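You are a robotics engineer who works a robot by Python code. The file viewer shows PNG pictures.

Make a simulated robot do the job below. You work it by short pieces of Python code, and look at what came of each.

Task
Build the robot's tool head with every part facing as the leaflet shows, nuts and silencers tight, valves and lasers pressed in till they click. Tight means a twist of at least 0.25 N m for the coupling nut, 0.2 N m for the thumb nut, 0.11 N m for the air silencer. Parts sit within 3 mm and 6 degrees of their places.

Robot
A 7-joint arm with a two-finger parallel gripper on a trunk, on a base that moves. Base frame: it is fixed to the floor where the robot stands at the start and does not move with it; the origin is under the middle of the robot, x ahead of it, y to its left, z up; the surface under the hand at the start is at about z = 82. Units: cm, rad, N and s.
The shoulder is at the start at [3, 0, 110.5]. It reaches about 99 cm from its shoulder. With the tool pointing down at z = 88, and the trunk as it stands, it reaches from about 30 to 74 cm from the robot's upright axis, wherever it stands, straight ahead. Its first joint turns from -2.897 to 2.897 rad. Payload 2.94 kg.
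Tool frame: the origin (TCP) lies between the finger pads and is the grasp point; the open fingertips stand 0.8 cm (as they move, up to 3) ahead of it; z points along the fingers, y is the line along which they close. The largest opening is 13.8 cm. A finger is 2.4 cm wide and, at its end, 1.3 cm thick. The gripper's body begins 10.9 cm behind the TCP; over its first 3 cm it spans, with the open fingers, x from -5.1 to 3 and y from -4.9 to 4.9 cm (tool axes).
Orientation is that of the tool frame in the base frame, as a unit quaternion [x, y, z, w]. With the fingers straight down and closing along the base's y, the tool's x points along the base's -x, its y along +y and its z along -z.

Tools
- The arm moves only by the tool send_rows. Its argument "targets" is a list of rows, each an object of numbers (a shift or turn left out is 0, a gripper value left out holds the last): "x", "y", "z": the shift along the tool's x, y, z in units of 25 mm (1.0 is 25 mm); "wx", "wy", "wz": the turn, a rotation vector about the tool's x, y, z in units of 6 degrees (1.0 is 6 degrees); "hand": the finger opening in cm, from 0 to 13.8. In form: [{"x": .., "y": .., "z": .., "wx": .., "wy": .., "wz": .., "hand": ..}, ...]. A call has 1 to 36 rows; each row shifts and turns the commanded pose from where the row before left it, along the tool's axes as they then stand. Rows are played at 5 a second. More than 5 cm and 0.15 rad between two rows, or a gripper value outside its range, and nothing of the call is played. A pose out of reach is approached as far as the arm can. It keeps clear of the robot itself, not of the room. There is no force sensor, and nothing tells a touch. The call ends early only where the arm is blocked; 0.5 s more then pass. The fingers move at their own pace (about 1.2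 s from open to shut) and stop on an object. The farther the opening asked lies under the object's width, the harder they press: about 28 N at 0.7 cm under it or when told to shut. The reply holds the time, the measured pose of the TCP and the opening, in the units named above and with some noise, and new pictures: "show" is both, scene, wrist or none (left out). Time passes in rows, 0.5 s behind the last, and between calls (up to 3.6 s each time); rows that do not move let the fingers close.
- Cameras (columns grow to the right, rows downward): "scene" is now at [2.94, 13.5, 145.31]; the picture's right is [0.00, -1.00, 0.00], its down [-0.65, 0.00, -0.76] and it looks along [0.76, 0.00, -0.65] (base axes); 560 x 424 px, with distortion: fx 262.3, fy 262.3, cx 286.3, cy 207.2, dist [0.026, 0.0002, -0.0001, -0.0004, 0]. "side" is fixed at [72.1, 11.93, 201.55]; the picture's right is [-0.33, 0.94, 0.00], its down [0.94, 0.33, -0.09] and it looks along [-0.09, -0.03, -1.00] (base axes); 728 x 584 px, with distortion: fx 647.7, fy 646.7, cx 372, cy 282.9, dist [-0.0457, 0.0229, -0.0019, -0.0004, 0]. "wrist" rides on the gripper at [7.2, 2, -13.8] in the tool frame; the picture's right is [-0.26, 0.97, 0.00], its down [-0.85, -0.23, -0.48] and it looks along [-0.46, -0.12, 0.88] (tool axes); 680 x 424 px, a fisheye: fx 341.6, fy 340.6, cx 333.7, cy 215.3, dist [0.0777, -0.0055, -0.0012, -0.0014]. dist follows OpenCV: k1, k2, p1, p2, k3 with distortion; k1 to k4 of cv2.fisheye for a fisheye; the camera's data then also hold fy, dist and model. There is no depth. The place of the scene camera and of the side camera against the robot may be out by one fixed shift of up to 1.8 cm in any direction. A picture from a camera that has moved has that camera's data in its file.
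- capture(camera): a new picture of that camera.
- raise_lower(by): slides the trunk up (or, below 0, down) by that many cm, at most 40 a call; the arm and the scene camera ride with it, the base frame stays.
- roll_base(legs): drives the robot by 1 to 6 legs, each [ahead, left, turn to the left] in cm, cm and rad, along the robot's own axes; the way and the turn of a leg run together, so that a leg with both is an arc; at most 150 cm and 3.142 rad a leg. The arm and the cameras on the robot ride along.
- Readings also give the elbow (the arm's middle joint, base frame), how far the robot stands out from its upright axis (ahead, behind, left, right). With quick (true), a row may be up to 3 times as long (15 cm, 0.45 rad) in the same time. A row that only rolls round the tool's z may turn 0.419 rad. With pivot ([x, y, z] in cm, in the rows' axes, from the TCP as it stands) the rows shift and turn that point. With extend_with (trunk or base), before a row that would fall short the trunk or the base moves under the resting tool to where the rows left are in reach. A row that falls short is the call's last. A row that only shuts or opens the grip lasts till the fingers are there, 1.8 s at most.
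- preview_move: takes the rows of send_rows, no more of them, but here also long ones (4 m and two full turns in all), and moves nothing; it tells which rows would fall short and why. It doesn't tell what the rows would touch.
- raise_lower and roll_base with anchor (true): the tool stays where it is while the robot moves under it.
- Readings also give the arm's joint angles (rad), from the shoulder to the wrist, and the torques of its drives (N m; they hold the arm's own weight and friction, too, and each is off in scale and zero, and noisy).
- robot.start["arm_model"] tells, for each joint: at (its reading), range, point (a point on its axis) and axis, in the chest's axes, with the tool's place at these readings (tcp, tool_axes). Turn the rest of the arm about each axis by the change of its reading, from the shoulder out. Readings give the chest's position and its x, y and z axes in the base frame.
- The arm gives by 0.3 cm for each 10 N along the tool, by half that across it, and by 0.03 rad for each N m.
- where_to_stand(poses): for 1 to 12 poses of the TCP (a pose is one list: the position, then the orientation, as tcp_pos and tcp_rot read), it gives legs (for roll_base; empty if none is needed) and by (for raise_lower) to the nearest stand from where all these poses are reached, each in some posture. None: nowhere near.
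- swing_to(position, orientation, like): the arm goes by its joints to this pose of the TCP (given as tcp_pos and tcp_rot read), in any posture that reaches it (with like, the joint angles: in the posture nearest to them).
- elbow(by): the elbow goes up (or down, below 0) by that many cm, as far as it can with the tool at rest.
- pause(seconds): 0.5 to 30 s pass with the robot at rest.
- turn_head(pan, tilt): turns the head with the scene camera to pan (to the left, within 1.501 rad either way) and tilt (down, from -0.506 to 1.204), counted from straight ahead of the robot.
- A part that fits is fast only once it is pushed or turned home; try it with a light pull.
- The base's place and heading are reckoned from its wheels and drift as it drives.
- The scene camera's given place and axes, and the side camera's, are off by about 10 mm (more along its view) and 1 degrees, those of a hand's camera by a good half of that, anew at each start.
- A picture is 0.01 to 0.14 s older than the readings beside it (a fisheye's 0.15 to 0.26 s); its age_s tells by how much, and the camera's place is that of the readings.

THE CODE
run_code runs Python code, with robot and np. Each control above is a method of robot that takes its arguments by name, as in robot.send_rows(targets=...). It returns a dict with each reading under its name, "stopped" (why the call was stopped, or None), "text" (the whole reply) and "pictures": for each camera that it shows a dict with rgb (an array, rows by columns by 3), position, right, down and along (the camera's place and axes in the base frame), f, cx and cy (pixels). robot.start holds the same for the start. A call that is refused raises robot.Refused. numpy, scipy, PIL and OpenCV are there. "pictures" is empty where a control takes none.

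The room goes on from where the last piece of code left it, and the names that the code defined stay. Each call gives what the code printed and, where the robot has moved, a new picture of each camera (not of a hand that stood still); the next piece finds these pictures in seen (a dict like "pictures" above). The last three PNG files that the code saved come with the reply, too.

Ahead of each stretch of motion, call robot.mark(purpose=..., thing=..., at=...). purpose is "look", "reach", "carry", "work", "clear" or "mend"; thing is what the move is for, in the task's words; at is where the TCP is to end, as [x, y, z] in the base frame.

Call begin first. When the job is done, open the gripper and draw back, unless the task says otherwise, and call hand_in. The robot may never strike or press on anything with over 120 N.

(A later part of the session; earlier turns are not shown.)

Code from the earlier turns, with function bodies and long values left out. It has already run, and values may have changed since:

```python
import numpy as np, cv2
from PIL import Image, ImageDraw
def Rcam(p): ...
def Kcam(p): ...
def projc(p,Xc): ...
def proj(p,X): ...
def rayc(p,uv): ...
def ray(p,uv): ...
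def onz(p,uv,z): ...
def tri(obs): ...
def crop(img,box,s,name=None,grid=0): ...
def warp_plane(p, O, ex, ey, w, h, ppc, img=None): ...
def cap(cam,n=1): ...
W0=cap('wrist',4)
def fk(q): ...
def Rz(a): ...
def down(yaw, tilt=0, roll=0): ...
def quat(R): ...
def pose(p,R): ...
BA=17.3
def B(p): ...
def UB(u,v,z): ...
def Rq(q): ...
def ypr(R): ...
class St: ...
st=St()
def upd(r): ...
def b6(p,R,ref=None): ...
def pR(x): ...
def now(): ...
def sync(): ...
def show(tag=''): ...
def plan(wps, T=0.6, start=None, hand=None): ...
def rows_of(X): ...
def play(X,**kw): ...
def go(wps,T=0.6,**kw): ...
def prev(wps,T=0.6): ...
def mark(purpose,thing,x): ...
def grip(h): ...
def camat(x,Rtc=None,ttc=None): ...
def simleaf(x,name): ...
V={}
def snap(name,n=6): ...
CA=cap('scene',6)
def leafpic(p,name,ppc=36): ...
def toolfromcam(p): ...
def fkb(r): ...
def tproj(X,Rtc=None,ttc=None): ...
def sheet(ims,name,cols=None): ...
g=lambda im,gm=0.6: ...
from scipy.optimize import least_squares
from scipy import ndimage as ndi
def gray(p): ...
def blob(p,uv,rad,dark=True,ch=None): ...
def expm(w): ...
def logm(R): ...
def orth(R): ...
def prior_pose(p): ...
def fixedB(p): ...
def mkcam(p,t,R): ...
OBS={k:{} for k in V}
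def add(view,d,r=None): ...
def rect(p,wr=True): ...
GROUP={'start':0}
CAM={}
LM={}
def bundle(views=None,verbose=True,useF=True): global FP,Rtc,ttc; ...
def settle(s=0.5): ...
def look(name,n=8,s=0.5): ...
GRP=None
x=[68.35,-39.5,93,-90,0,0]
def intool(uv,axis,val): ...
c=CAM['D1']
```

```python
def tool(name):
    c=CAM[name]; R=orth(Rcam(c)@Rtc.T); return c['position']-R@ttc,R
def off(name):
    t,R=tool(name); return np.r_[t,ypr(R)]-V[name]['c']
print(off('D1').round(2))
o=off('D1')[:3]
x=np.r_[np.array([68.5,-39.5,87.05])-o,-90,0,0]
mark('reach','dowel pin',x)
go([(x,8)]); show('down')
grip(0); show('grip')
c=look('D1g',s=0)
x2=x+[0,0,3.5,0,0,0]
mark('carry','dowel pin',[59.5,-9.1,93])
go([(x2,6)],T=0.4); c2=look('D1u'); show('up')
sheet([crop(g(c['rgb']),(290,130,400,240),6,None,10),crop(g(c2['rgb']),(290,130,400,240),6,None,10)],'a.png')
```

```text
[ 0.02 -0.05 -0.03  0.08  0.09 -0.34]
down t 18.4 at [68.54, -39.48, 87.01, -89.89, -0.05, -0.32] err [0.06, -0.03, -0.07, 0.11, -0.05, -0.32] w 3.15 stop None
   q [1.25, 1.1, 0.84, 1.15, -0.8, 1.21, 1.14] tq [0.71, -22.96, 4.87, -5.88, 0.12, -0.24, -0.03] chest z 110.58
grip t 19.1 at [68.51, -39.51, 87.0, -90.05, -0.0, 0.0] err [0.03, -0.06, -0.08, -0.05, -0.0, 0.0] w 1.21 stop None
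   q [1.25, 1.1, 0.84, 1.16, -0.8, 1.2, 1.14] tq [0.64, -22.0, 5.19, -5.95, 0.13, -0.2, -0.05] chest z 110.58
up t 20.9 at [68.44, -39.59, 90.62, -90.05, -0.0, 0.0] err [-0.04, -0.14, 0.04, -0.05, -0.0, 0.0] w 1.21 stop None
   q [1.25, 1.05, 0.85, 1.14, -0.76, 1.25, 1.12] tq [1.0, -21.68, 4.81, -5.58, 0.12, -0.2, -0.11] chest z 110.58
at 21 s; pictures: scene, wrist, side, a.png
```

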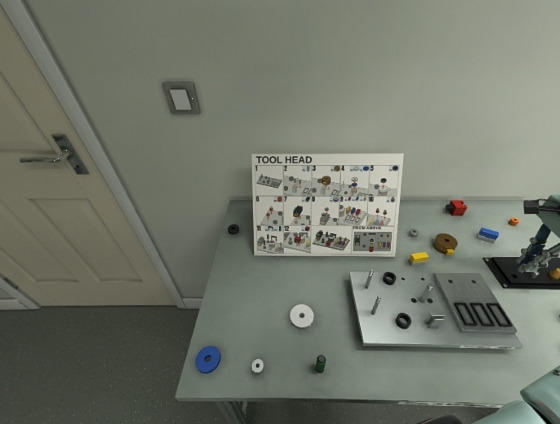

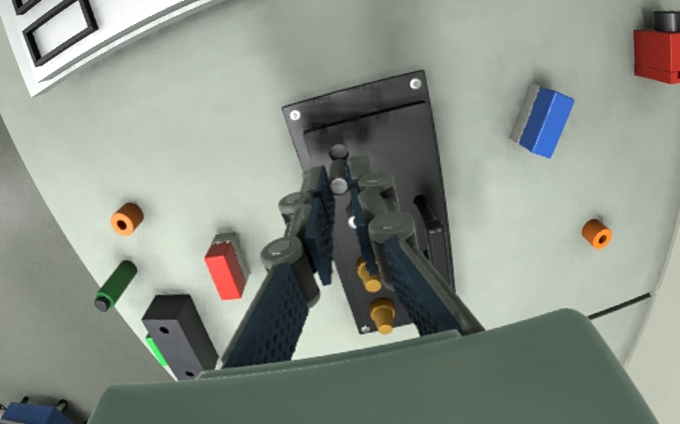

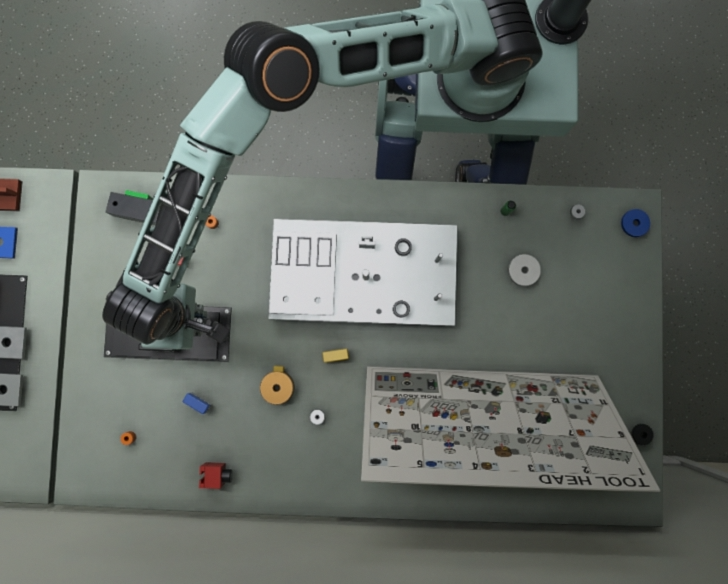

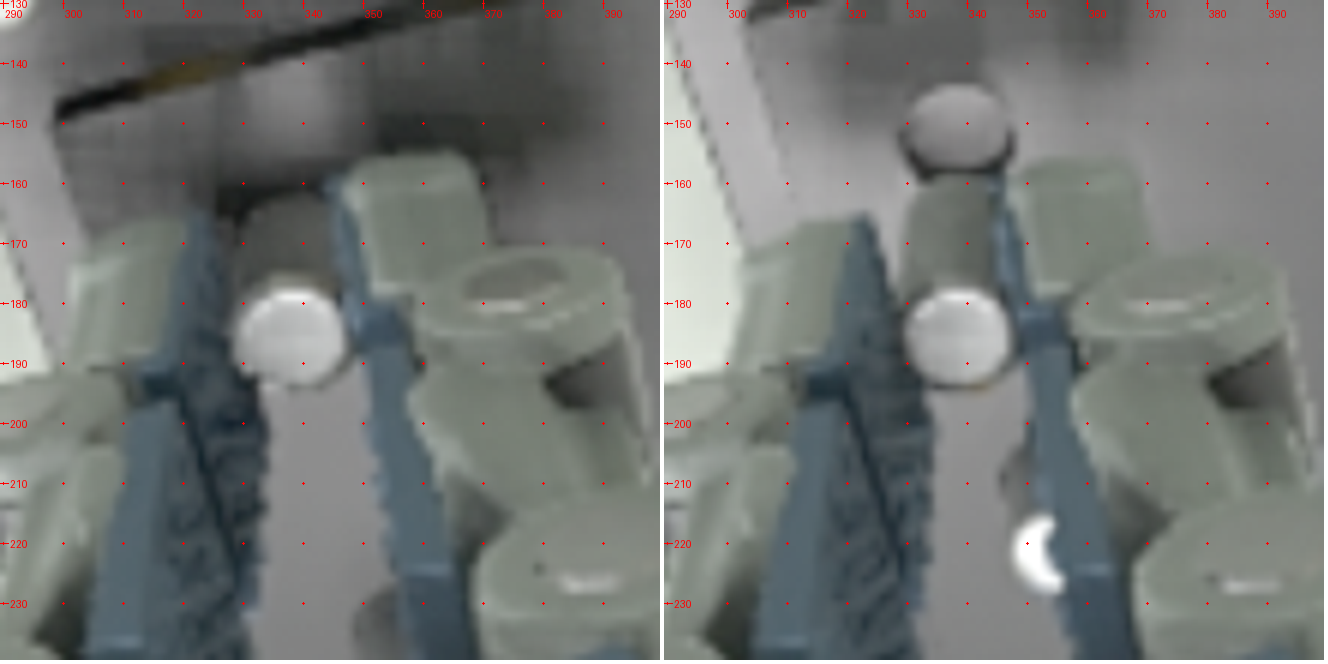

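```python
c=CAM['D1u']
uv=blob(c,(338.7,185.7),8.5,False); print(uv,intool(uv,2,2.03),intool(uv,1,0))
print('edges',intool((329.3,186.5),2,2.03),intool((347.7,185),2,2.03), intool((328.9,175),0,-.1))
print('bottom',intool((337.5,158.8),0,0.55))
for z in (83.2,83.4,83.6): print(z,onz(c,[(338.4,151),(328.6,152),(348,151),(338,143.3)],z).round(2))
c=CAM['P1']
print(onz(c,[(352.2-7.9,114.4),(352.2+7.9,114.4),(315.3-7.6,139.7),(315.3+7.6,139.7)],85.95))
print(onz(c,[(334-8.3,153.5),(334+8.3,153.5)],92.2))
for n in('D1','D1g','D1u'): print(off(n).round(2))
```

```text
[339.01189254 185.13281747] [ 0.01742157 -0.01983373  2.03      ] [0.09977276 0.         1.83647019]
edges [ 0.0812432  -0.55101838  2.03      ] [-0.10162808  0.43768327  2.03      ] [-0.1        -0.65638171  4.2162217 ]
bottom [0.55       0.06817681 4.84248048]
83.2 [[ 68.59 -39.38  83.2 ]
 [ 67.92 -39.27  83.2 ]
 [ 69.22 -39.56  83.2 ]
 [ 68.71 -38.84  83.2 ]]
83.4 [[ 68.6  -39.32  83.4 ]
 [ 67.94 -39.21  83.4 ]
 [ 69.23 -39.49  83.4 ]
 [ 68.72 -38.78  83.4 ]]
83.6 [[ 68.62 -39.26  83.6 ]
 [ 67.96 -39.15  83.6 ]
 [ 69.24 -39.43  83.6 ]
 [ 68.74 -38.73  83.6 ]]
[[ 59.11883858  -9.63319551  85.95      ]
 [ 59.86905432  -8.56545322  85.95      ]
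 [ 59.09918264 -13.40585737  85.95      ]
 [ 59.8562976  -12.36075509  85.95      ]]
[[ 59.41553534 -11.56599771  92.2       ]
 [ 60.06212531 -10.66118877  92.2       ]]
[ 0.02 -0.05 -0.03  0.08  0.09 -0.34]
[ 0.04 -0.04 -0.01  0.03 -0.05  0.02]
[ 0.04 -0.14  0.06  0.03 -0.01  0.03]
at 21 s; pictures: none, as the robot has not moved
```

```python
x=np.array([59.5,-9.05,95.8,-90,0,0])
mark('carry','dowel pin',[59.5,-9.1,89.8])
go([([66,-31,98.6,-90,0,0],16),([59.5,-9.05,98.8,-90,0,0],16),(x,6)]); c=look('D1h'); show()
print({k:proj(c,LM[k])[0].round(1).tolist() for k in('dL','dR','hL','hR','sL','sR','p1NL','p1NR','p1FL','p1FR')})
crop(g(c['rgb'],0.8),(220,60,480,260),6,'a.png',10)
```

```text
t 25.3 at [59.68, -9.17, 95.87, -90.05, -0.0, 0.0] err [0.18, -0.12, 0.07, -0.05, -0.0, 0.0] w 1.21 stop None
   q [1.47, 0.4, 1.18, 2.17, -0.49, 0.88, 1.58] tq [0.73, -8.67, 2.7, -6.4, 0.15, -0.17, -0.09] chest z 110.48
{'dL': [336.2, 144.0], 'dR': [348.5, 188.0], 'hL': [412.0, 116.5], 'hR': [423.2, 176.4], 'sL': [419.6, 248.4], 'sR': [427.1, 295.3], 'p1NL': [287.7, 259.7], 'p1NR': [297.0, 284.1], 'p1FL': [345.5, 246.0], 'p1FR': [353.8, 271.5]}
at 25 s; pictures: scene, wrist, side, a.png
```

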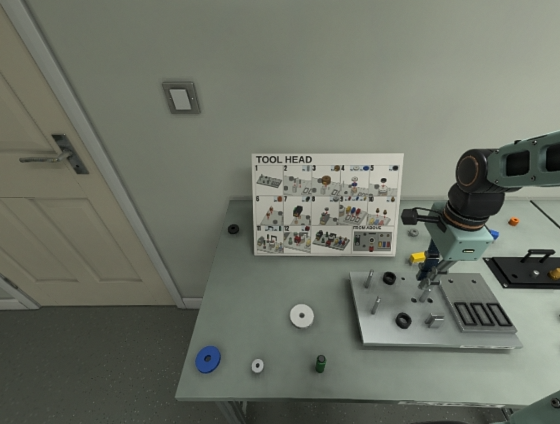

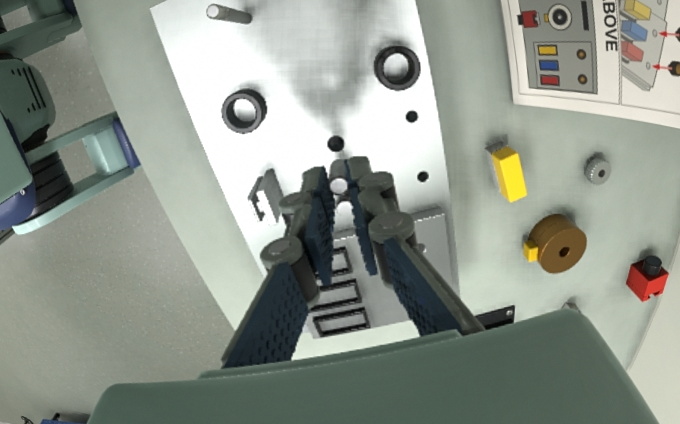

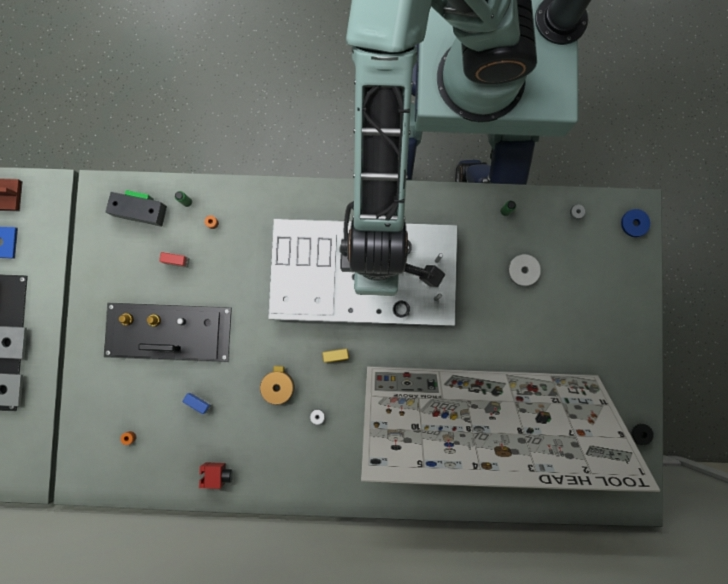

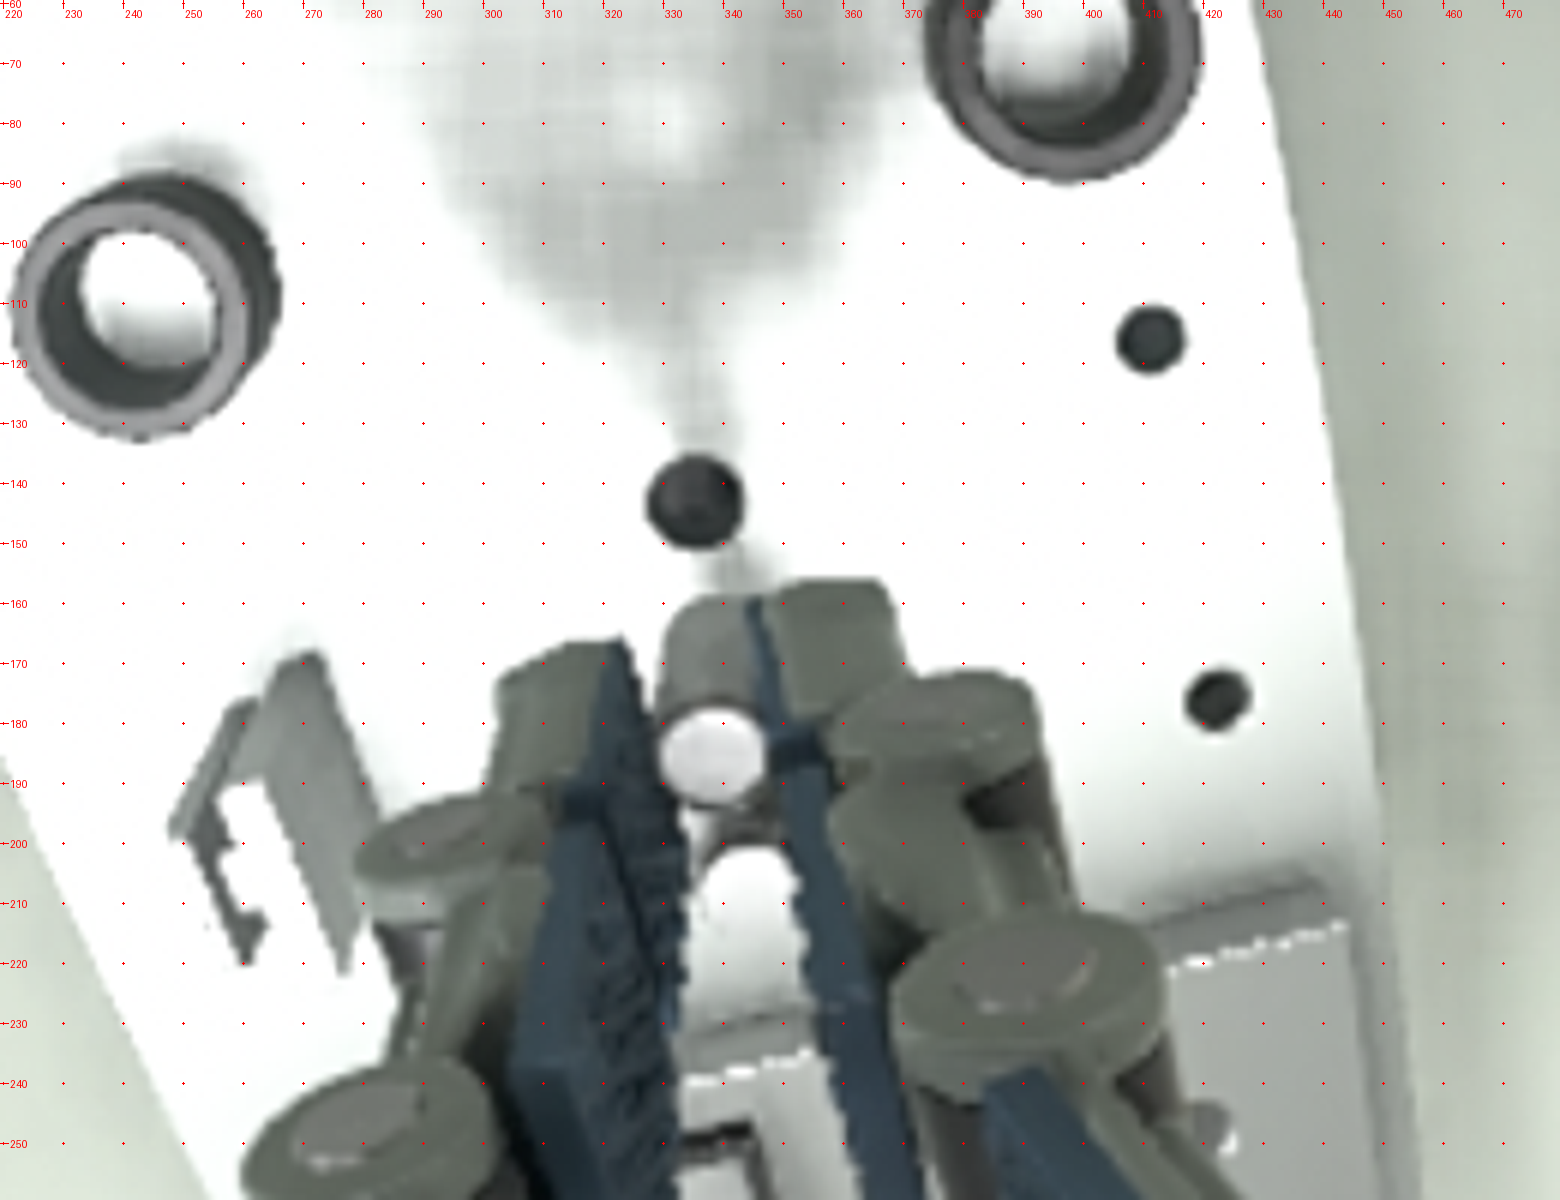

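```python
lib6=r'''
def chan(c,ch):
    I=c['rgb'].astype(float)
    return I.mean(2) if ch is None else (I@np.array(ch,float))
def edges(c,P,N,pol,w,G):
    # for 3D points P with normals N: offset (cm) of the strongest edge within +-w; pol>0: brighter outward
    s=np.linspace(-w,w,41); X=P[:,None,:]+s[None,:,None]*N[:,None,:]
    uv=proj(c,X.reshape(-1,3)); I=ndi.map_coordinates(G,[uv[:,1],uv[:,0]],order=3,mode='nearest').reshape(len(P),-1)
    uv=uv.reshape(len(P),-1,2); step=np.linalg.norm(uv[:,1]-uv[:,0],axis=1).mean()
    D=ndi.gaussian_filter1d(I,max(0.5/step,.7),axis=1,order=1,mode='nearest')/step
    D=np.abs(D) if pol==0 else D*pol
    k=np.clip(D[:,1:-1].argmax(1)+1,1,39); i=np.arange(len(P)); a,b,d=D[i,k-1],D[i,k],D[i,k+1]
    den=a-2*b+d; f=np.where(np.abs(den)>1e-9,.5*(a-d)/np.where(np.abs(den)>1e-9,den,1),0)
    ok=(k>1)&(k<39)&(np.abs(f)<1)&(uv[:,20,0]>1)&(uv[:,20,0]<G.shape[1]-2)&(uv[:,20,1]>1)&(uv[:,20,1]<G.shape[0]-2)
    return s[k]+np.clip(f,-1,1)*(s[1]-s[0]),b*ok
def fitcirc(c,C,r,pol=0,w=0.18,arc=None,ch=None,fixr=False,minw=2,quiet=False,name=''):
    G=chan(c,ch); C=np.array(C,float)
    a=np.radians(np.arange(0,360,5.)) if arc is None else np.radians(np.concatenate([np.arange(p,q,4.) for p,q in arc]))
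    N=np.stack([np.cos(a),np.sin(a),0*a],1)
    for it in range(4):
        d,s=edges(c,C+r*N,N,pol,w if it<2 else w*.6,G); ok=s>max(minw,0.2*np.percentile(s,75)); E=(C+(r+d)[:,None]*N)[ok]
        f=lambda x:np.hypot(E[:,0]-x[0],E[:,1]-x[1])-(r if fixr else x[2])
        q=least_squares(f,[C[0],C[1],r],loss='cauchy',f_scale=0.02); C[:2]=q.x[:2]; r=r if fixr else q.x[2]
    if not quiet: print('circ',name,C.round(3),'dia',round(2*r,3),'n',ok.sum(),'mad',np.median(np.abs(q.fun)).round(3))
    c.setdefault('ov',[]).append(('pts',E)); return C,r
def circ(C,r,n=48):
    a=np.linspace(0,2*np.pi,n); return np.array(C,float)+r*np.stack([np.cos(a),np.sin(a),0*a],1)
def over(c,box,s,curves=(),name=None,gm=0.7,grid=10,pts=True):
    im=crop(g(c['rgb'],gm),box,s,None,grid); d=ImageDraw.Draw(im); T=lambda X:[tuple(q) for q in (proj(c,X)+.5-box[:2])*s]
    for X in curves:
        q=T(X)
        if len(q)==1: x,y=q[0]; d.line([(x-5,y),(x+5,y)],fill=(255,0,255)); d.line([(x,y-5),(x,y+5)],fill=(255,0,255))
        else: d.line(q,fill=(255,0,255),width=1)
    if pts:
        for _,X in c.get('ov',[]):
            for x,y in T(X): d.ellipse([x-1,y-1,x+1,y+1],fill=(0,255,0))
    if name: im.save(name)
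    return im
def addc(view,k,C,r,sig=0.2,**kw):
    C,r=fitcirc(CAM[view],C,r,name=view+':'+k,**kw); OBS[view][k]=(proj(CAM[view],C)[0],sig); return C,r
def toolcam(name):
    return mkcam(V[name],ttc,Rtc)
'''
exec(lib6); open('lib6.py','w').write(lib6)
for v,ks in (('D1h',('dL','hL','hR')),('P1',('dL','dR','hL','hR'))):
    for k in ks: addc(v,k,LM[k],0.65 if k[0]=='d' else .45,pol=1)
rN=onz(CAM['D1h'],(241.5,112.7),87.7); rF=onz(CAM['D1h'],(397.5,68.5),87.7); print(rN,rF)
print(tri([(CAM['D1h'],(241.5,112.7)),(CAM['side'],(402.6,246.3))]))
print(tri([(CAM['D1h'],(397.5,68.5)),(CAM['side'],(400.8,308.4))]))
add('D1h',dict(brown=(564,251,4.5),nut2=(602,173,3),lBR=(513,105)))
crop(CAM['D1h'],(490,80,640,280),5,'b.png',10)
crop(CAM['D1h'],(130,0,440,140),5,'a.png',10)
```

```text
circ D1h:dL [59.464 -9.048 85.937] dia 1.267 n 72 mad 0.01
circ D1h:hL [65.464 -8.444 85.932] dia 0.888 n 72 mad 0.004
circ D1h:hR [ 65.463 -13.47   85.92 ] dia 0.908 n 72 mad 0.014
circ P1:dL [59.51  -9.1   85.937] dia 1.273 n 72 mad 0.01
circ P1:dR [ 59.488 -12.887  85.992] dia 1.262 n 72 mad 0.009
circ P1:hL [65.524 -8.482 85.932] dia 0.915 n 72 mad 0.01
circ P1:hR [ 65.523 -13.492  85.92 ] dia 0.869 n 72 mad 0.008
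[53.97742899 -4.54938036 87.7       ] [64.92620775 -4.56549911 87.7       ]
(array([53.98061177, -4.60192155, 87.58006911]), [array([0.7, 0.3]), array([ 0.2, -0.2])])
(array([64.9786142 , -4.60047079, 87.3764251 ]), [array([ 0. , -0.1]), array([-0., -0.])])
at 25 s; pictures: b.png, a.png
```

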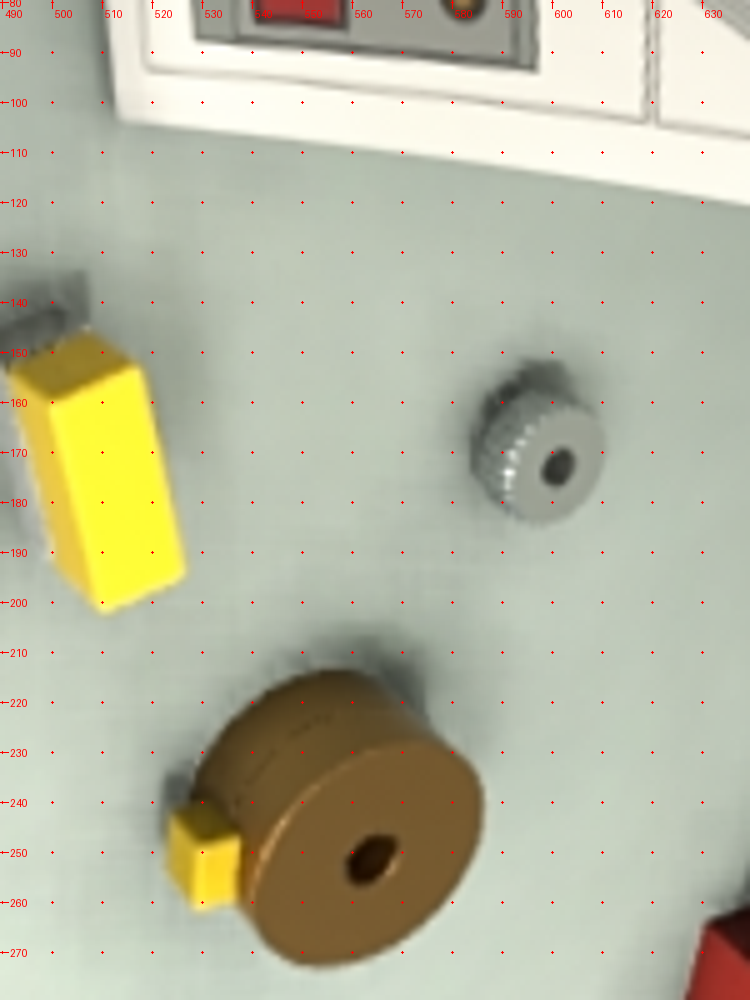

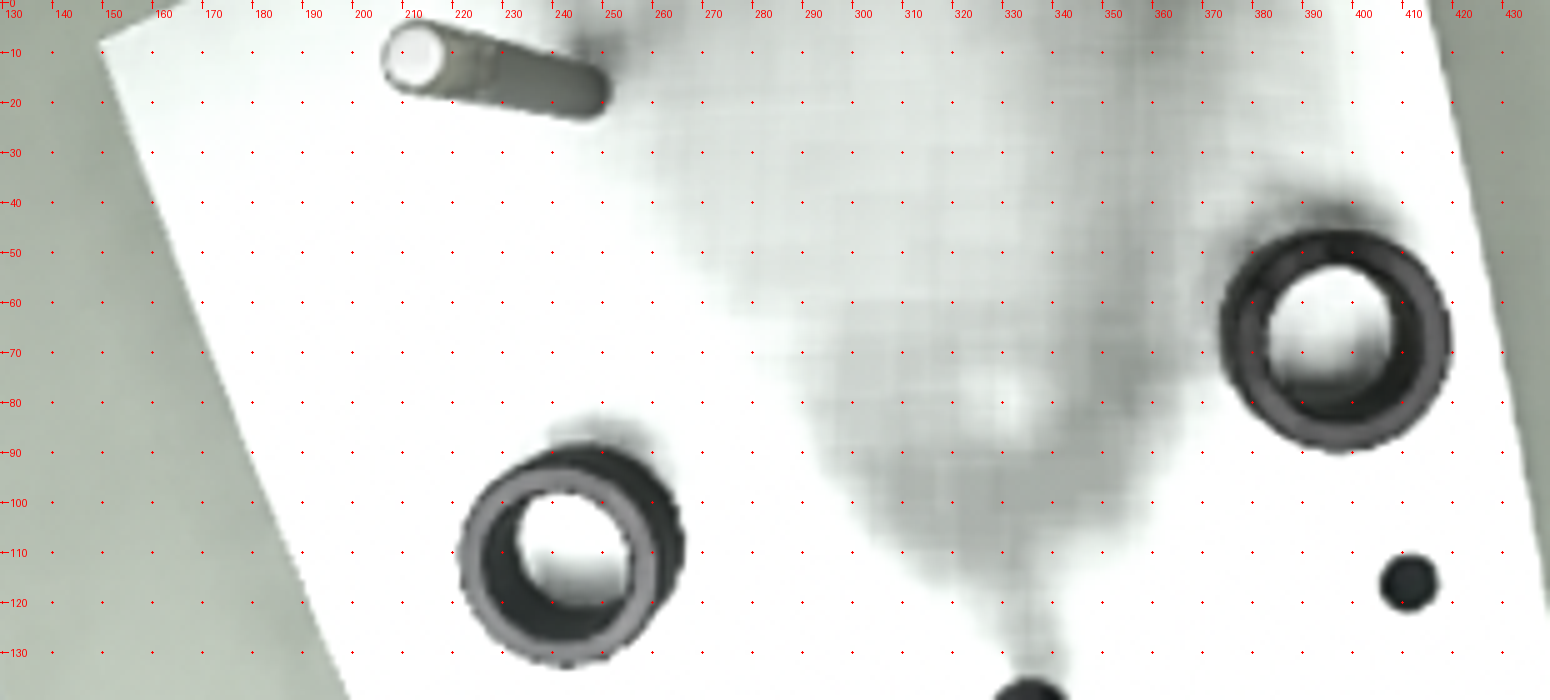

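```python
add('D1h',dict(brown=(564,251.4,4.5),nut2=(601,173,3.2),lBR=(512.5,103.7),cNL=(149,7.8),tN=(212.5,10.5)))
add('side',dict(tN=(440.2,254.5),tF=(439.2,295))); add('P1',dict(tF=(521.4,93.8))); add('A0',dict(tF=(140.2,212)))
for v in('D1h','P1','side'):
    addc(v,'rN',[53.98,-4.6,87.5],1.1,pol=1,w=.16 if v!='side' else .2) if v!='side' else addc(v,'rN',[53.98,-4.6,87.5],1.5,pol=1,w=.3,sig=.3)
    addc(v,'rF',[64.98,-4.6,87.5],1.1,pol=1,w=.16) if v!='side' else addc(v,'rF',[64.98,-4.6,87.5],1.5,pol=1,w=.3,sig=.3)
bundle()
print(off('D1h').round(2))
sheet([over(CAM['D1h'],(210,80,280,140),8),over(CAM['D1h'],(365,40,435,100),8),over(CAM['P1'],(330,0,400,60),8),over(CAM['P1'],(400,110,470,170),8)],'a.png',2)
```

```text
circ D1h:rN [53.898 -4.56  87.5  ] dia 2.251 n 67 mad 0.013
circ D1h:rF [64.989 -4.544 87.5  ] dia 2.263 n 64 mad 0.014
circ P1:rN [54.007 -4.591 87.5  ] dia 2.246 n 72 mad 0.008
circ P1:rF [64.978 -4.557 87.5  ] dia 2.295 n 70 mad 0.028
circ side:rN [54.077 -4.606 87.5  ] dia 3.117 n 72 mad 0.017
circ side:rF [65.033 -4.585 87.5  ] dia 3.043 n 72 mad 0.015
cost 43.0 n 237 ttc [  7.274   1.723 -15.025] [0.041 0.027 0.07 ] rot [ 0.09 -0.22  0.44] [0.07 0.1  0.07] F [ 1.19  6.97  0.74 -2.64]
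group 0 [ 0.049  0.082 -0.004]
fing [[-1.0, -0.3], [-0.6, -0.5], [0.7, -0.9], [0.8, -1.8], [-0.1, -0.3], [1.3, 0.5], [-1.5, 1.4], [-0.2, 0.8]]
start rms 0.14 [0.   0.   0.01] [ 0.02  0.01 -0.  ] {}
A0 rms 0.13 [0.06 0.01 0.02] [-0.06 -0.06  0.08] {}
L1 rms 0.05 [-0.12  0.03 -0.01] [ 0.04  0.07 -0.07] {}
P1 rms 0.13 [ 0.08 -0.    0.02] [-0.   -0.05 -0.04] {}
side rms 0.11 [-0.59  0.76 -1.06] [-0.05  0.23  0.04] {}
D1 rms 0.03 [-0.04 -0.01 -0.02] [-0.    0.01 -0.02] {}
D1h rms 0.08 [ 0.03 -0.03 -0.01] [-0.02 -0.02  0.06] {}
dL [59.5  -9.08 85.94] [0.04 0.04 0.1 ] 5
dR [ 59.47 -12.87  86.  ] [0.04 0.05 0.12] 3
hL [65.5  -8.46 85.95] [0.04 0.04 0.1 ] 5
hR [ 65.5  -13.48  85.95] [0.04 0.05 0.1 ] 5
sL [ 64.   -19.27  87.35] [0.05 0.07 0.12] 4
sR [ 63.98 -24.84  87.37] [0.06 0.09 0.14] 3
cNL [49.44  5.01 85.85] [0.06 0.05 0.12] 4
cFL [67.48  5.02 85.85] [0.08 0.06 0.15] 3
white [56.77 17.96 83.15] [0.06 0.05 0.12] 3
nut1 [45.62 27.63 83.71] [0.07 0.06 0.14] 3
lBR [ 75.31 -10.24  82.55] [0.09 0.06 0.16] 4
kNL [ 66.3  -36.22  82.46] [0.05 0.06 0.12] 4
kFL [ 74.68 -36.22  82.47] [0.06 0.07 0.11] 5
p1NL [ 52.96 -17.24  87.53] [0.05 0.08 0.18] 3
p1FL [ 58.03 -17.21  87.49] [0.06 0.08 0.18] 3
p1FR [ 58.09 -19.78  87.76] [0.06 0.09 0.17] 3
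p1NR [ 52.97 -19.75  87.86] [0.05 0.09 0.18] 3
dw1 [ 68.48 -39.48  84.99] [0.05 0.08 0.16] 4
dw2 [ 68.49 -43.99  85.03] [0.05 0.09 0.15] 4
cNR [ 49.5  -27.94  85.88] [0.08 0.12 0.18] 2
brown [ 79.65 -26.1   85.11] [0.06 0.07 0.11] 4
tF [62.9   1.52 93.11] [0.06 0.05 0.11] 3
nut2 [ 84.63 -18.75  83.69] [0.07 0.06 0.11] 3
or1 [ 50.   -39.85  83.98] [0.06 0.07 0.11] 3
rN [53.99 -4.58 87.67] [0.04 0.04 0.12] 3
rF [65.02 -4.57 87.44] [0.05 0.04 0.12] 3
kNR [ 66.32 -57.57  82.48] [0.07 0.13 0.16] 2
or2 [ 89.8  -52.61  83.93] [0.09 0.11 0.14] 2
tN [56.05  1.55 92.94] [0.16 0.11 0.55] 2
[ 0.16 -0.08  0.06  0.07  0.07  0.03]
at 25 s; pictures: a.png
```

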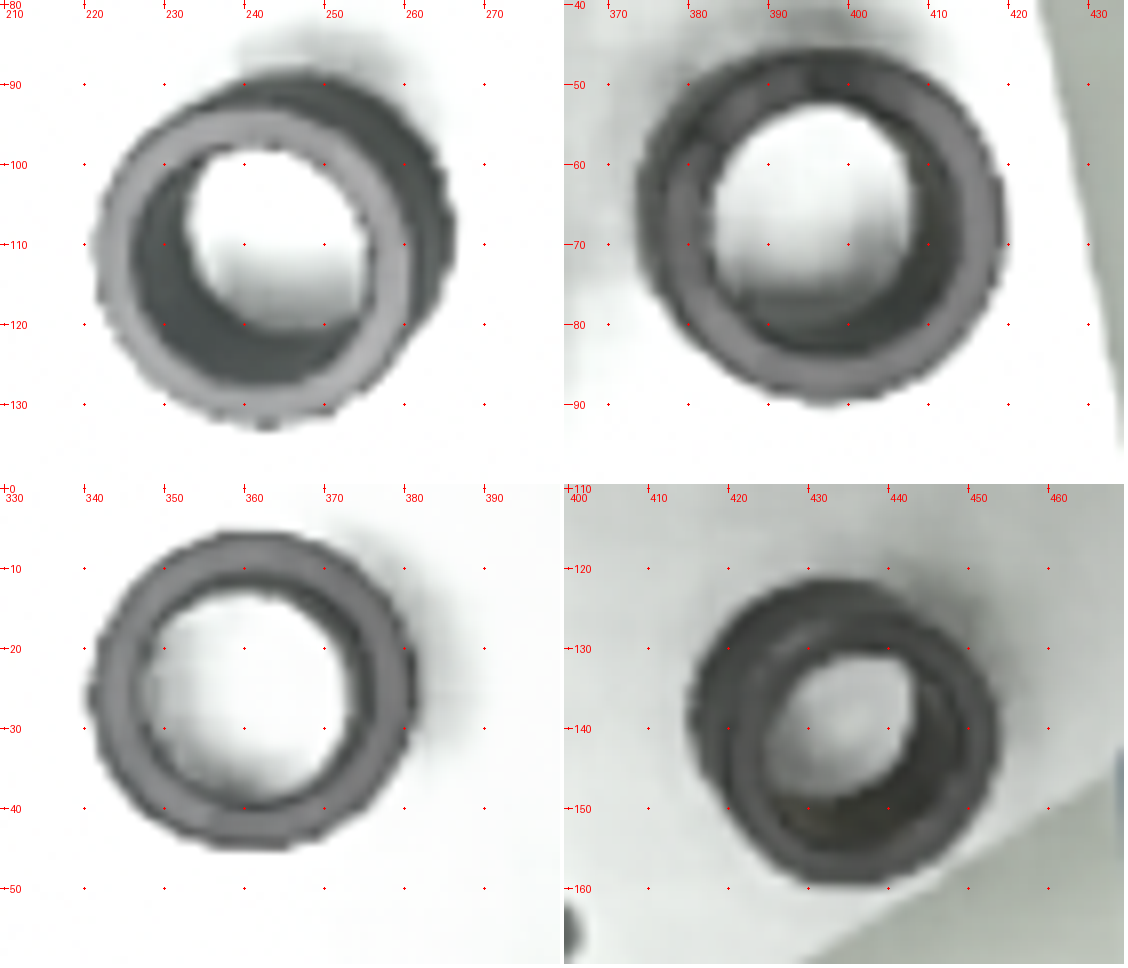

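```python
lib7=r'''
# plate features for registration: name -> (centre, radius, polarity)
PZ=85.95
FEAT={'dL':([59.5,-9.08,PZ],.635,1),'dR':([59.48,-12.88,PZ],.635,1),'hL':([65.5,-8.465,PZ],.45,1),'hR':([65.5,-13.48,PZ],.45,1),
      'rN':([53.99,-4.58,87.6],1.12,1),'rF':([64.99,-4.57,87.55],1.12,1),'sL':([64.0,-19.27,87.36],.48,1),'sR':([63.99,-24.85,87.36],.48,1)}
def reg(name,ks,w=0.2,sp=0.1,sr=0.0015,verbose=True):
    c=CAM[name]; t0,R0=prior_pose(V[name]); t0=t0+SHIFT; R0=Rz(SHYAW)@R0
    for it in range(2):
        X=[];U=[];S=[]
        for k in ks:
            f=FEAT[k]; C,r=fitcirc(c,f[0],f[1],pol=f[2],w=w if it==0 else .14,quiet=True,**(f[3] if len(f)>3 else {}))
            X.append(f[0]);U.append(proj(c,C)[0]);S.append(r-f[1])
        def cam(x):
            R=expm(x[3:])@R0; return mkcam(V[name],t0+x[:3]+R@ttc,R@Rtc)
        q=least_squares(lambda x:np.r_[x[:3]/[sp,sp,.06],x[3:]/sr,((proj(cam(x),X)-U)/.25).ravel()],np.zeros(6),loss='soft_l1',f_scale=2)
        ov=c.get('ov',[]); c=cam(q.x); c['ov']=ov[-len(ks):]; CAM[name]=c
    if verbose: print('reg',name,'d',q.x[:3].round(2),np.degrees(q.x[3:]).round(2),'res',dict(zip(ks,(proj(c,X)-U).round(1).tolist())),'dr',np.round(S,2))
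    t,R=tool(name)
    if verbose: print('   tool',t.round(3),ypr(R).round(2),'off',off(name).round(2))
    return t,R
SHIFT=np.zeros(3); SHYAW=0
'''
exec(lib7); open('lib7.py','w').write(lib7)
held=np.array([0.02,-0.02,4.95])
t,R=reg('D1h',['dL','hL','hR','rN','rF'])
tip=t+R@held; print(tip)
x=st.c.copy(); x[:3]+=np.array([59.5,-9.08,PZ+.5])-tip
go([(x,5)]); c=look('D1i'); show()
t,R=reg('D1i',['hL','hR','rN','rF']); print('tip',t+R@held)
over(CAM['D1i'],(290,120,400,220),9,[circ(FEAT['dL'][0],.635),circ(t+R@held,.55)],'a.png')
```

```text
reg D1h d [ 0.03 -0.03 -0.04] [-0.02 -0.02  0.01] res {'dL': [-0.0, 0.1], 'hL': [0.1, -0.0], 'hR': [0.1, 0.0], 'rN': [0.2, -0.1], 'rF': [-0.3, 0.1]} dr [-0.   -0.01  0.   -0.    0.01]
   tool [59.666 -9.131 95.839] [-89.97   0.08   0.03] off [ 0.17 -0.08  0.04  0.03  0.08  0.03]
[59.64859687 -9.1177815  90.88918691]
 t 27.5 at [59.34, -9.02, 91.49, -90.05, -0.0, 0.0] err [-0.01, -0.0, 0.13, -0.05, -0.0, 0.0] w 1.21 stop None
   q [1.37, 0.48, 1.06, 2.21, -0.61, 0.78, 1.68] tq [0.78, -10.03, 2.96, -5.56, 0.12, -0.22, -0.06] chest z 110.47
reg D1i d [ 0.01 -0.09 -0.  ] [-0.09 -0.05  0.02] res {'hL': [0.1, 0.0], 'hR': [0.3, 0.4], 'rN': [0.2, -0.1], 'rF': [-0.7, -0.1]} dr [ 0.01 -0.01 -0.   -0.  ]
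   tool [59.375 -9.047 91.443] [-89.96   0.13   0.07] off [ 0.02 -0.03  0.08  0.04  0.13  0.07]
tip [59.36051082 -9.0376986  86.49248309]
at 28 s; pictures: scene, wrist, side, a.png
```

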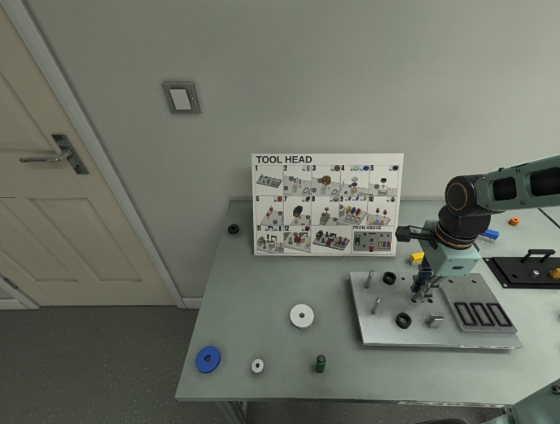

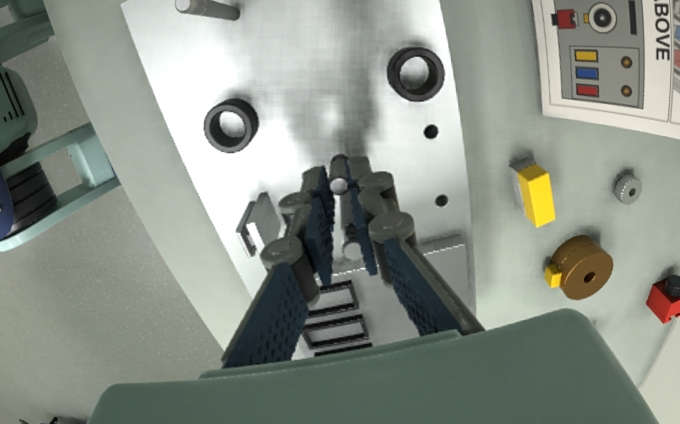

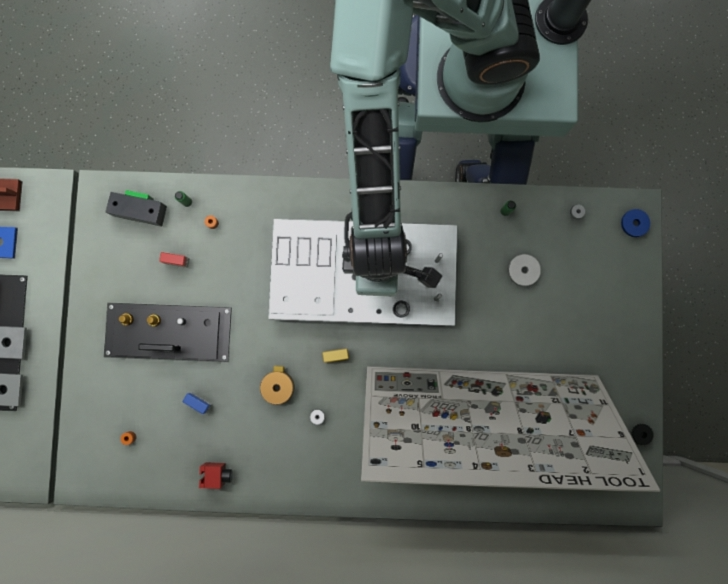

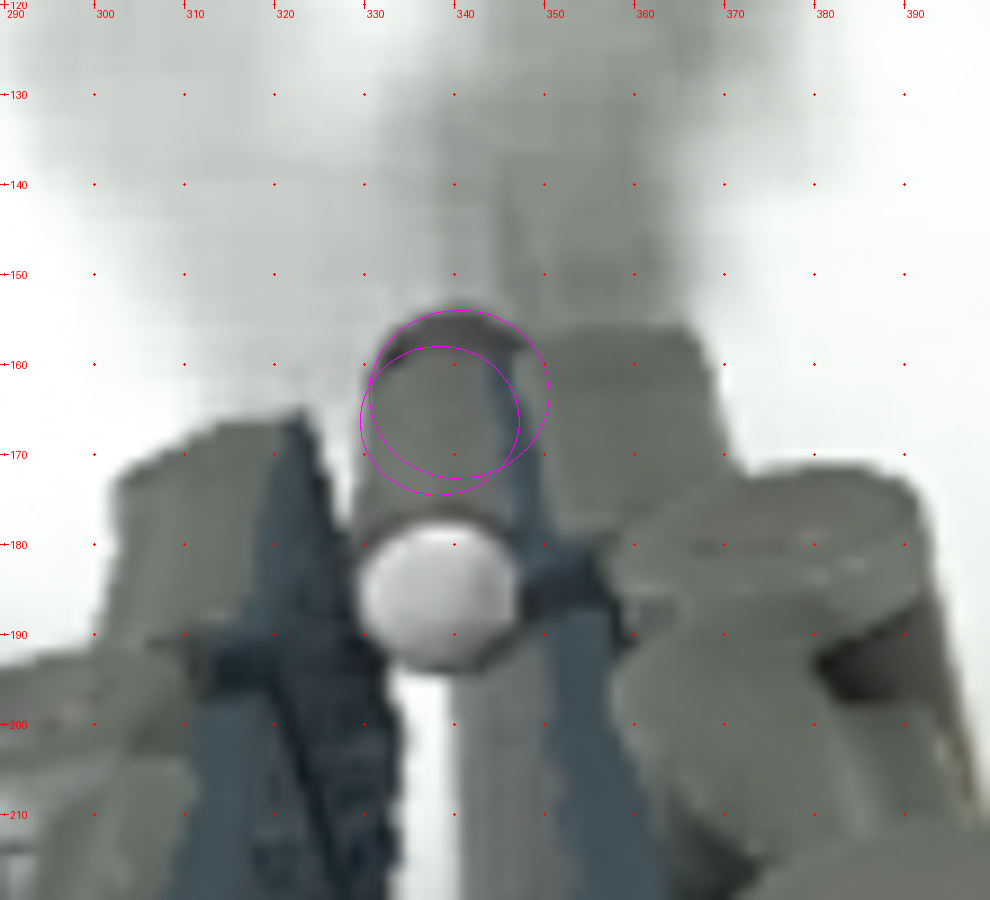

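```python
def jac():
    p,R,pts,axs=fk(st.q); A=Rz(-BA)@np.array(st.r['chest axes']).T
    return np.r_[A@np.cross(axs,p-pts).T/100,A@axs.T]
def wrench(tq0):
    return -np.linalg.lstsq(jac().T,st.tq-tq0,rcond=None)[0]
def rel(d): 
    x=st.c.copy(); x[:len(d)]+=d; return x
def brief(tag=''): print(tag,'at',now()[:4].round(2).tolist(),'err',(now()-st.c).round(2).tolist(),'w',st.w,'F',wrench(TQ0).round(1).tolist(),'tq7',st.tq[6],st.r['stopped'] or '')
TQ0=st.tq.copy()
mark('carry','dowel pin',[59.5,-9.08,89.5])
x=rel([.125,-.035,-.3]); x2=x.copy(); x2[2]=89.9
go([(x,1.5),(x2,1.5)],T=0.2); brief()
c=look('D1j',s=0); t,R=reg('D1j',['hL','hR','rN','rF']); print('tip',t+R@held)
over(CAM['D1j'],(290,120,400,220),9,[circ(FEAT['dL'][0],.635)],'a.png')
```

```text
at [59.58, -9.2, 90.01, -90.05] err [0.1, -0.16, 0.11, -0.05, 0.07, -0.09] w 1.21 F [-2.3, -0.1, 0.5, 0.2, 0.1, -0.0] tq7 -0.09 
reg D1j d [-0.01 -0.01  0.01] [-0.11 -0.07 -0.05] res {'hL': [0.2, 0.2], 'hR': [0.1, 0.4], 'rN': [0.2, -0.3], 'rF': [-0.7, -0.2]} dr [ 0.01  0.   -0.   -0.  ]
   tool [59.529 -9.163 90.091] [-89.96   0.12  -0.08] off [ 0.05 -0.12  0.19  0.04  0.12 -0.08]
tip [59.50129621 -9.15327288 85.14109744]
at 29 s; pictures: scene, wrist, side, a.png
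```

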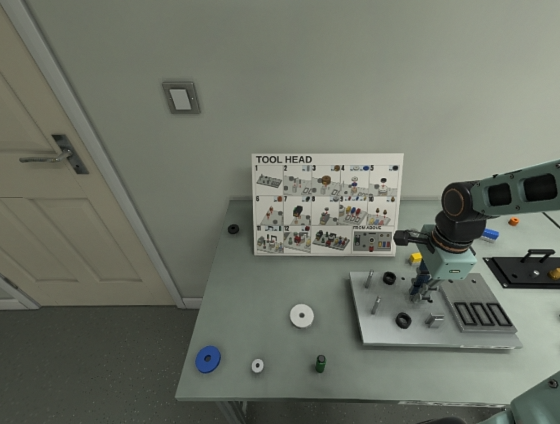

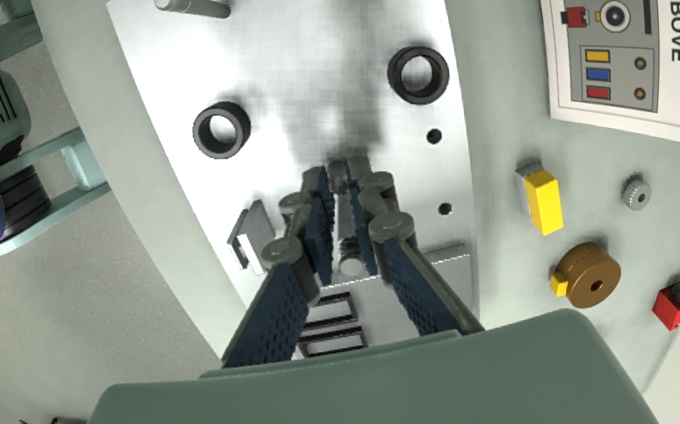

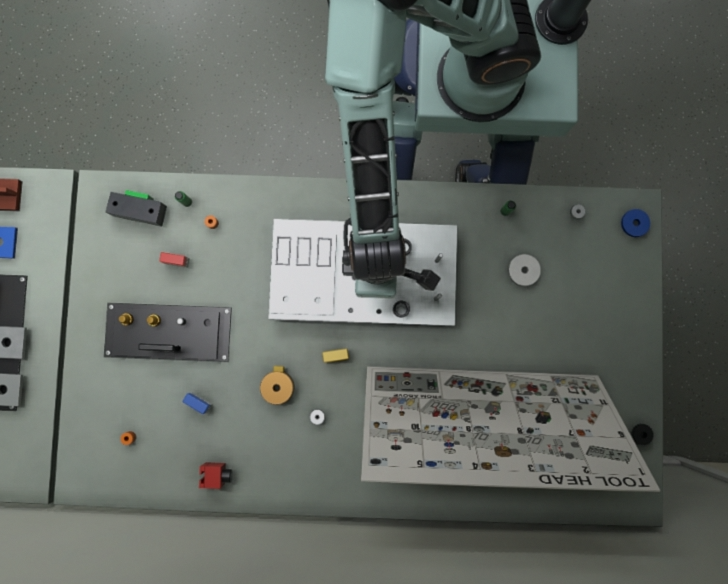

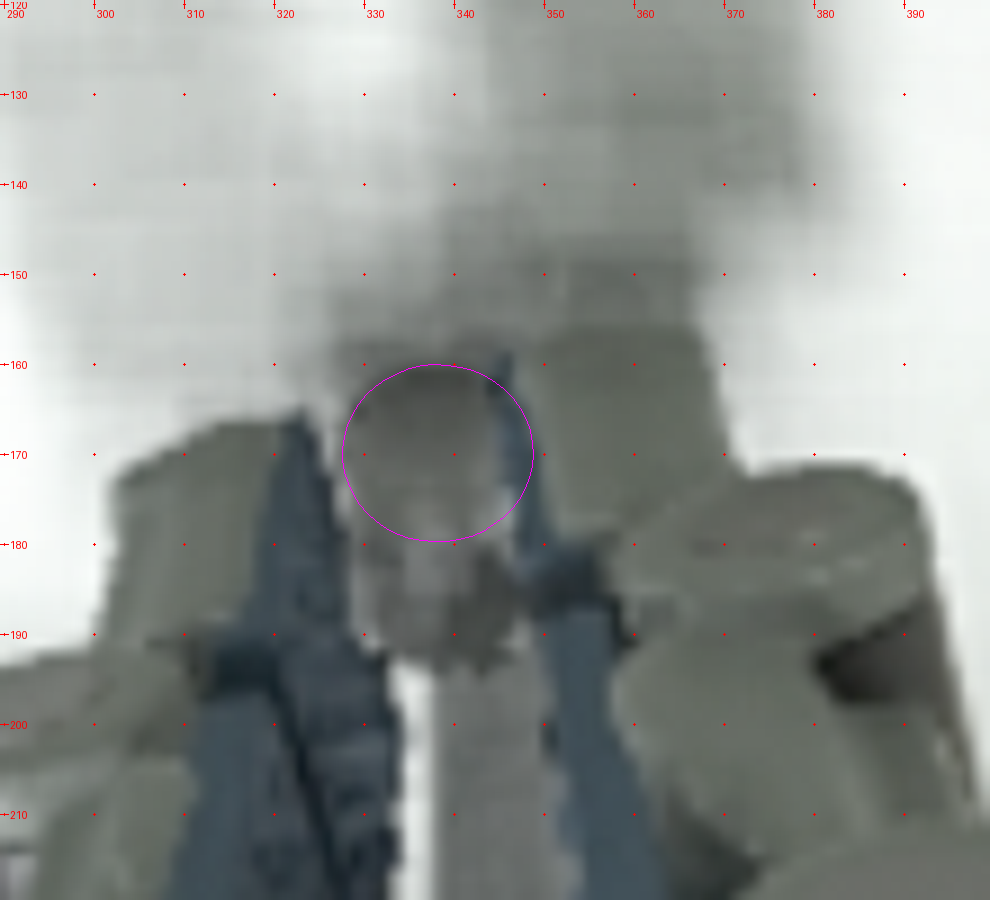

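```python
mark('work','dowel pin',[59.5,-9.08,89.4])
go([(rel([-.02,.06,-.65]),1.5)],T=0.2); brief()
c=look('D1k'); brief(); t,R=reg('D1k',['hL','hR','rN','rF']); print('tip',t+R@held)
sheet([over(CAM[n],(305,140,375,210),9,[circ(FEAT['dL'][0],.635)] if n=='D1k' else [],gm=.8) for n in('D1j','D1k')],'a.png')
```

```text
at [59.56, -9.18, 89.34, -90.05] err [0.1, -0.19, 0.09, -0.05, 0.04, -0.25] w 1.21 F [1.0, -1.7, -1.2, 0.5, 1.2, -0.0] tq7 -0.08 
 at [59.56, -9.18, 89.33, -90.05] err [0.1, -0.19, 0.08, -0.05, 0.14, -0.18] w 1.21 F [1.2, -2.0, -1.4, 0.9, 1.2, 0.1] tq7 -0.03 
reg D1k d [-0.02  0.03 -0.01] [-0.11 -0.06  0.01] res {'hL': [0.2, 0.1], 'hR': [0.1, 0.4], 'rN': [0.2, -0.1], 'rF': [-0.8, -0.3]} dr [ 0.01 -0.   -0.01 -0.  ]
   tool [59.541 -9.075 89.384] [-89.96   0.16  -0.09] off [ 0.08 -0.09  0.13  0.04  0.16 -0.09]
tip [59.51323802 -9.06938886 84.43412512]
at 30 s; pictures: scene, wrist, side, a.png
```

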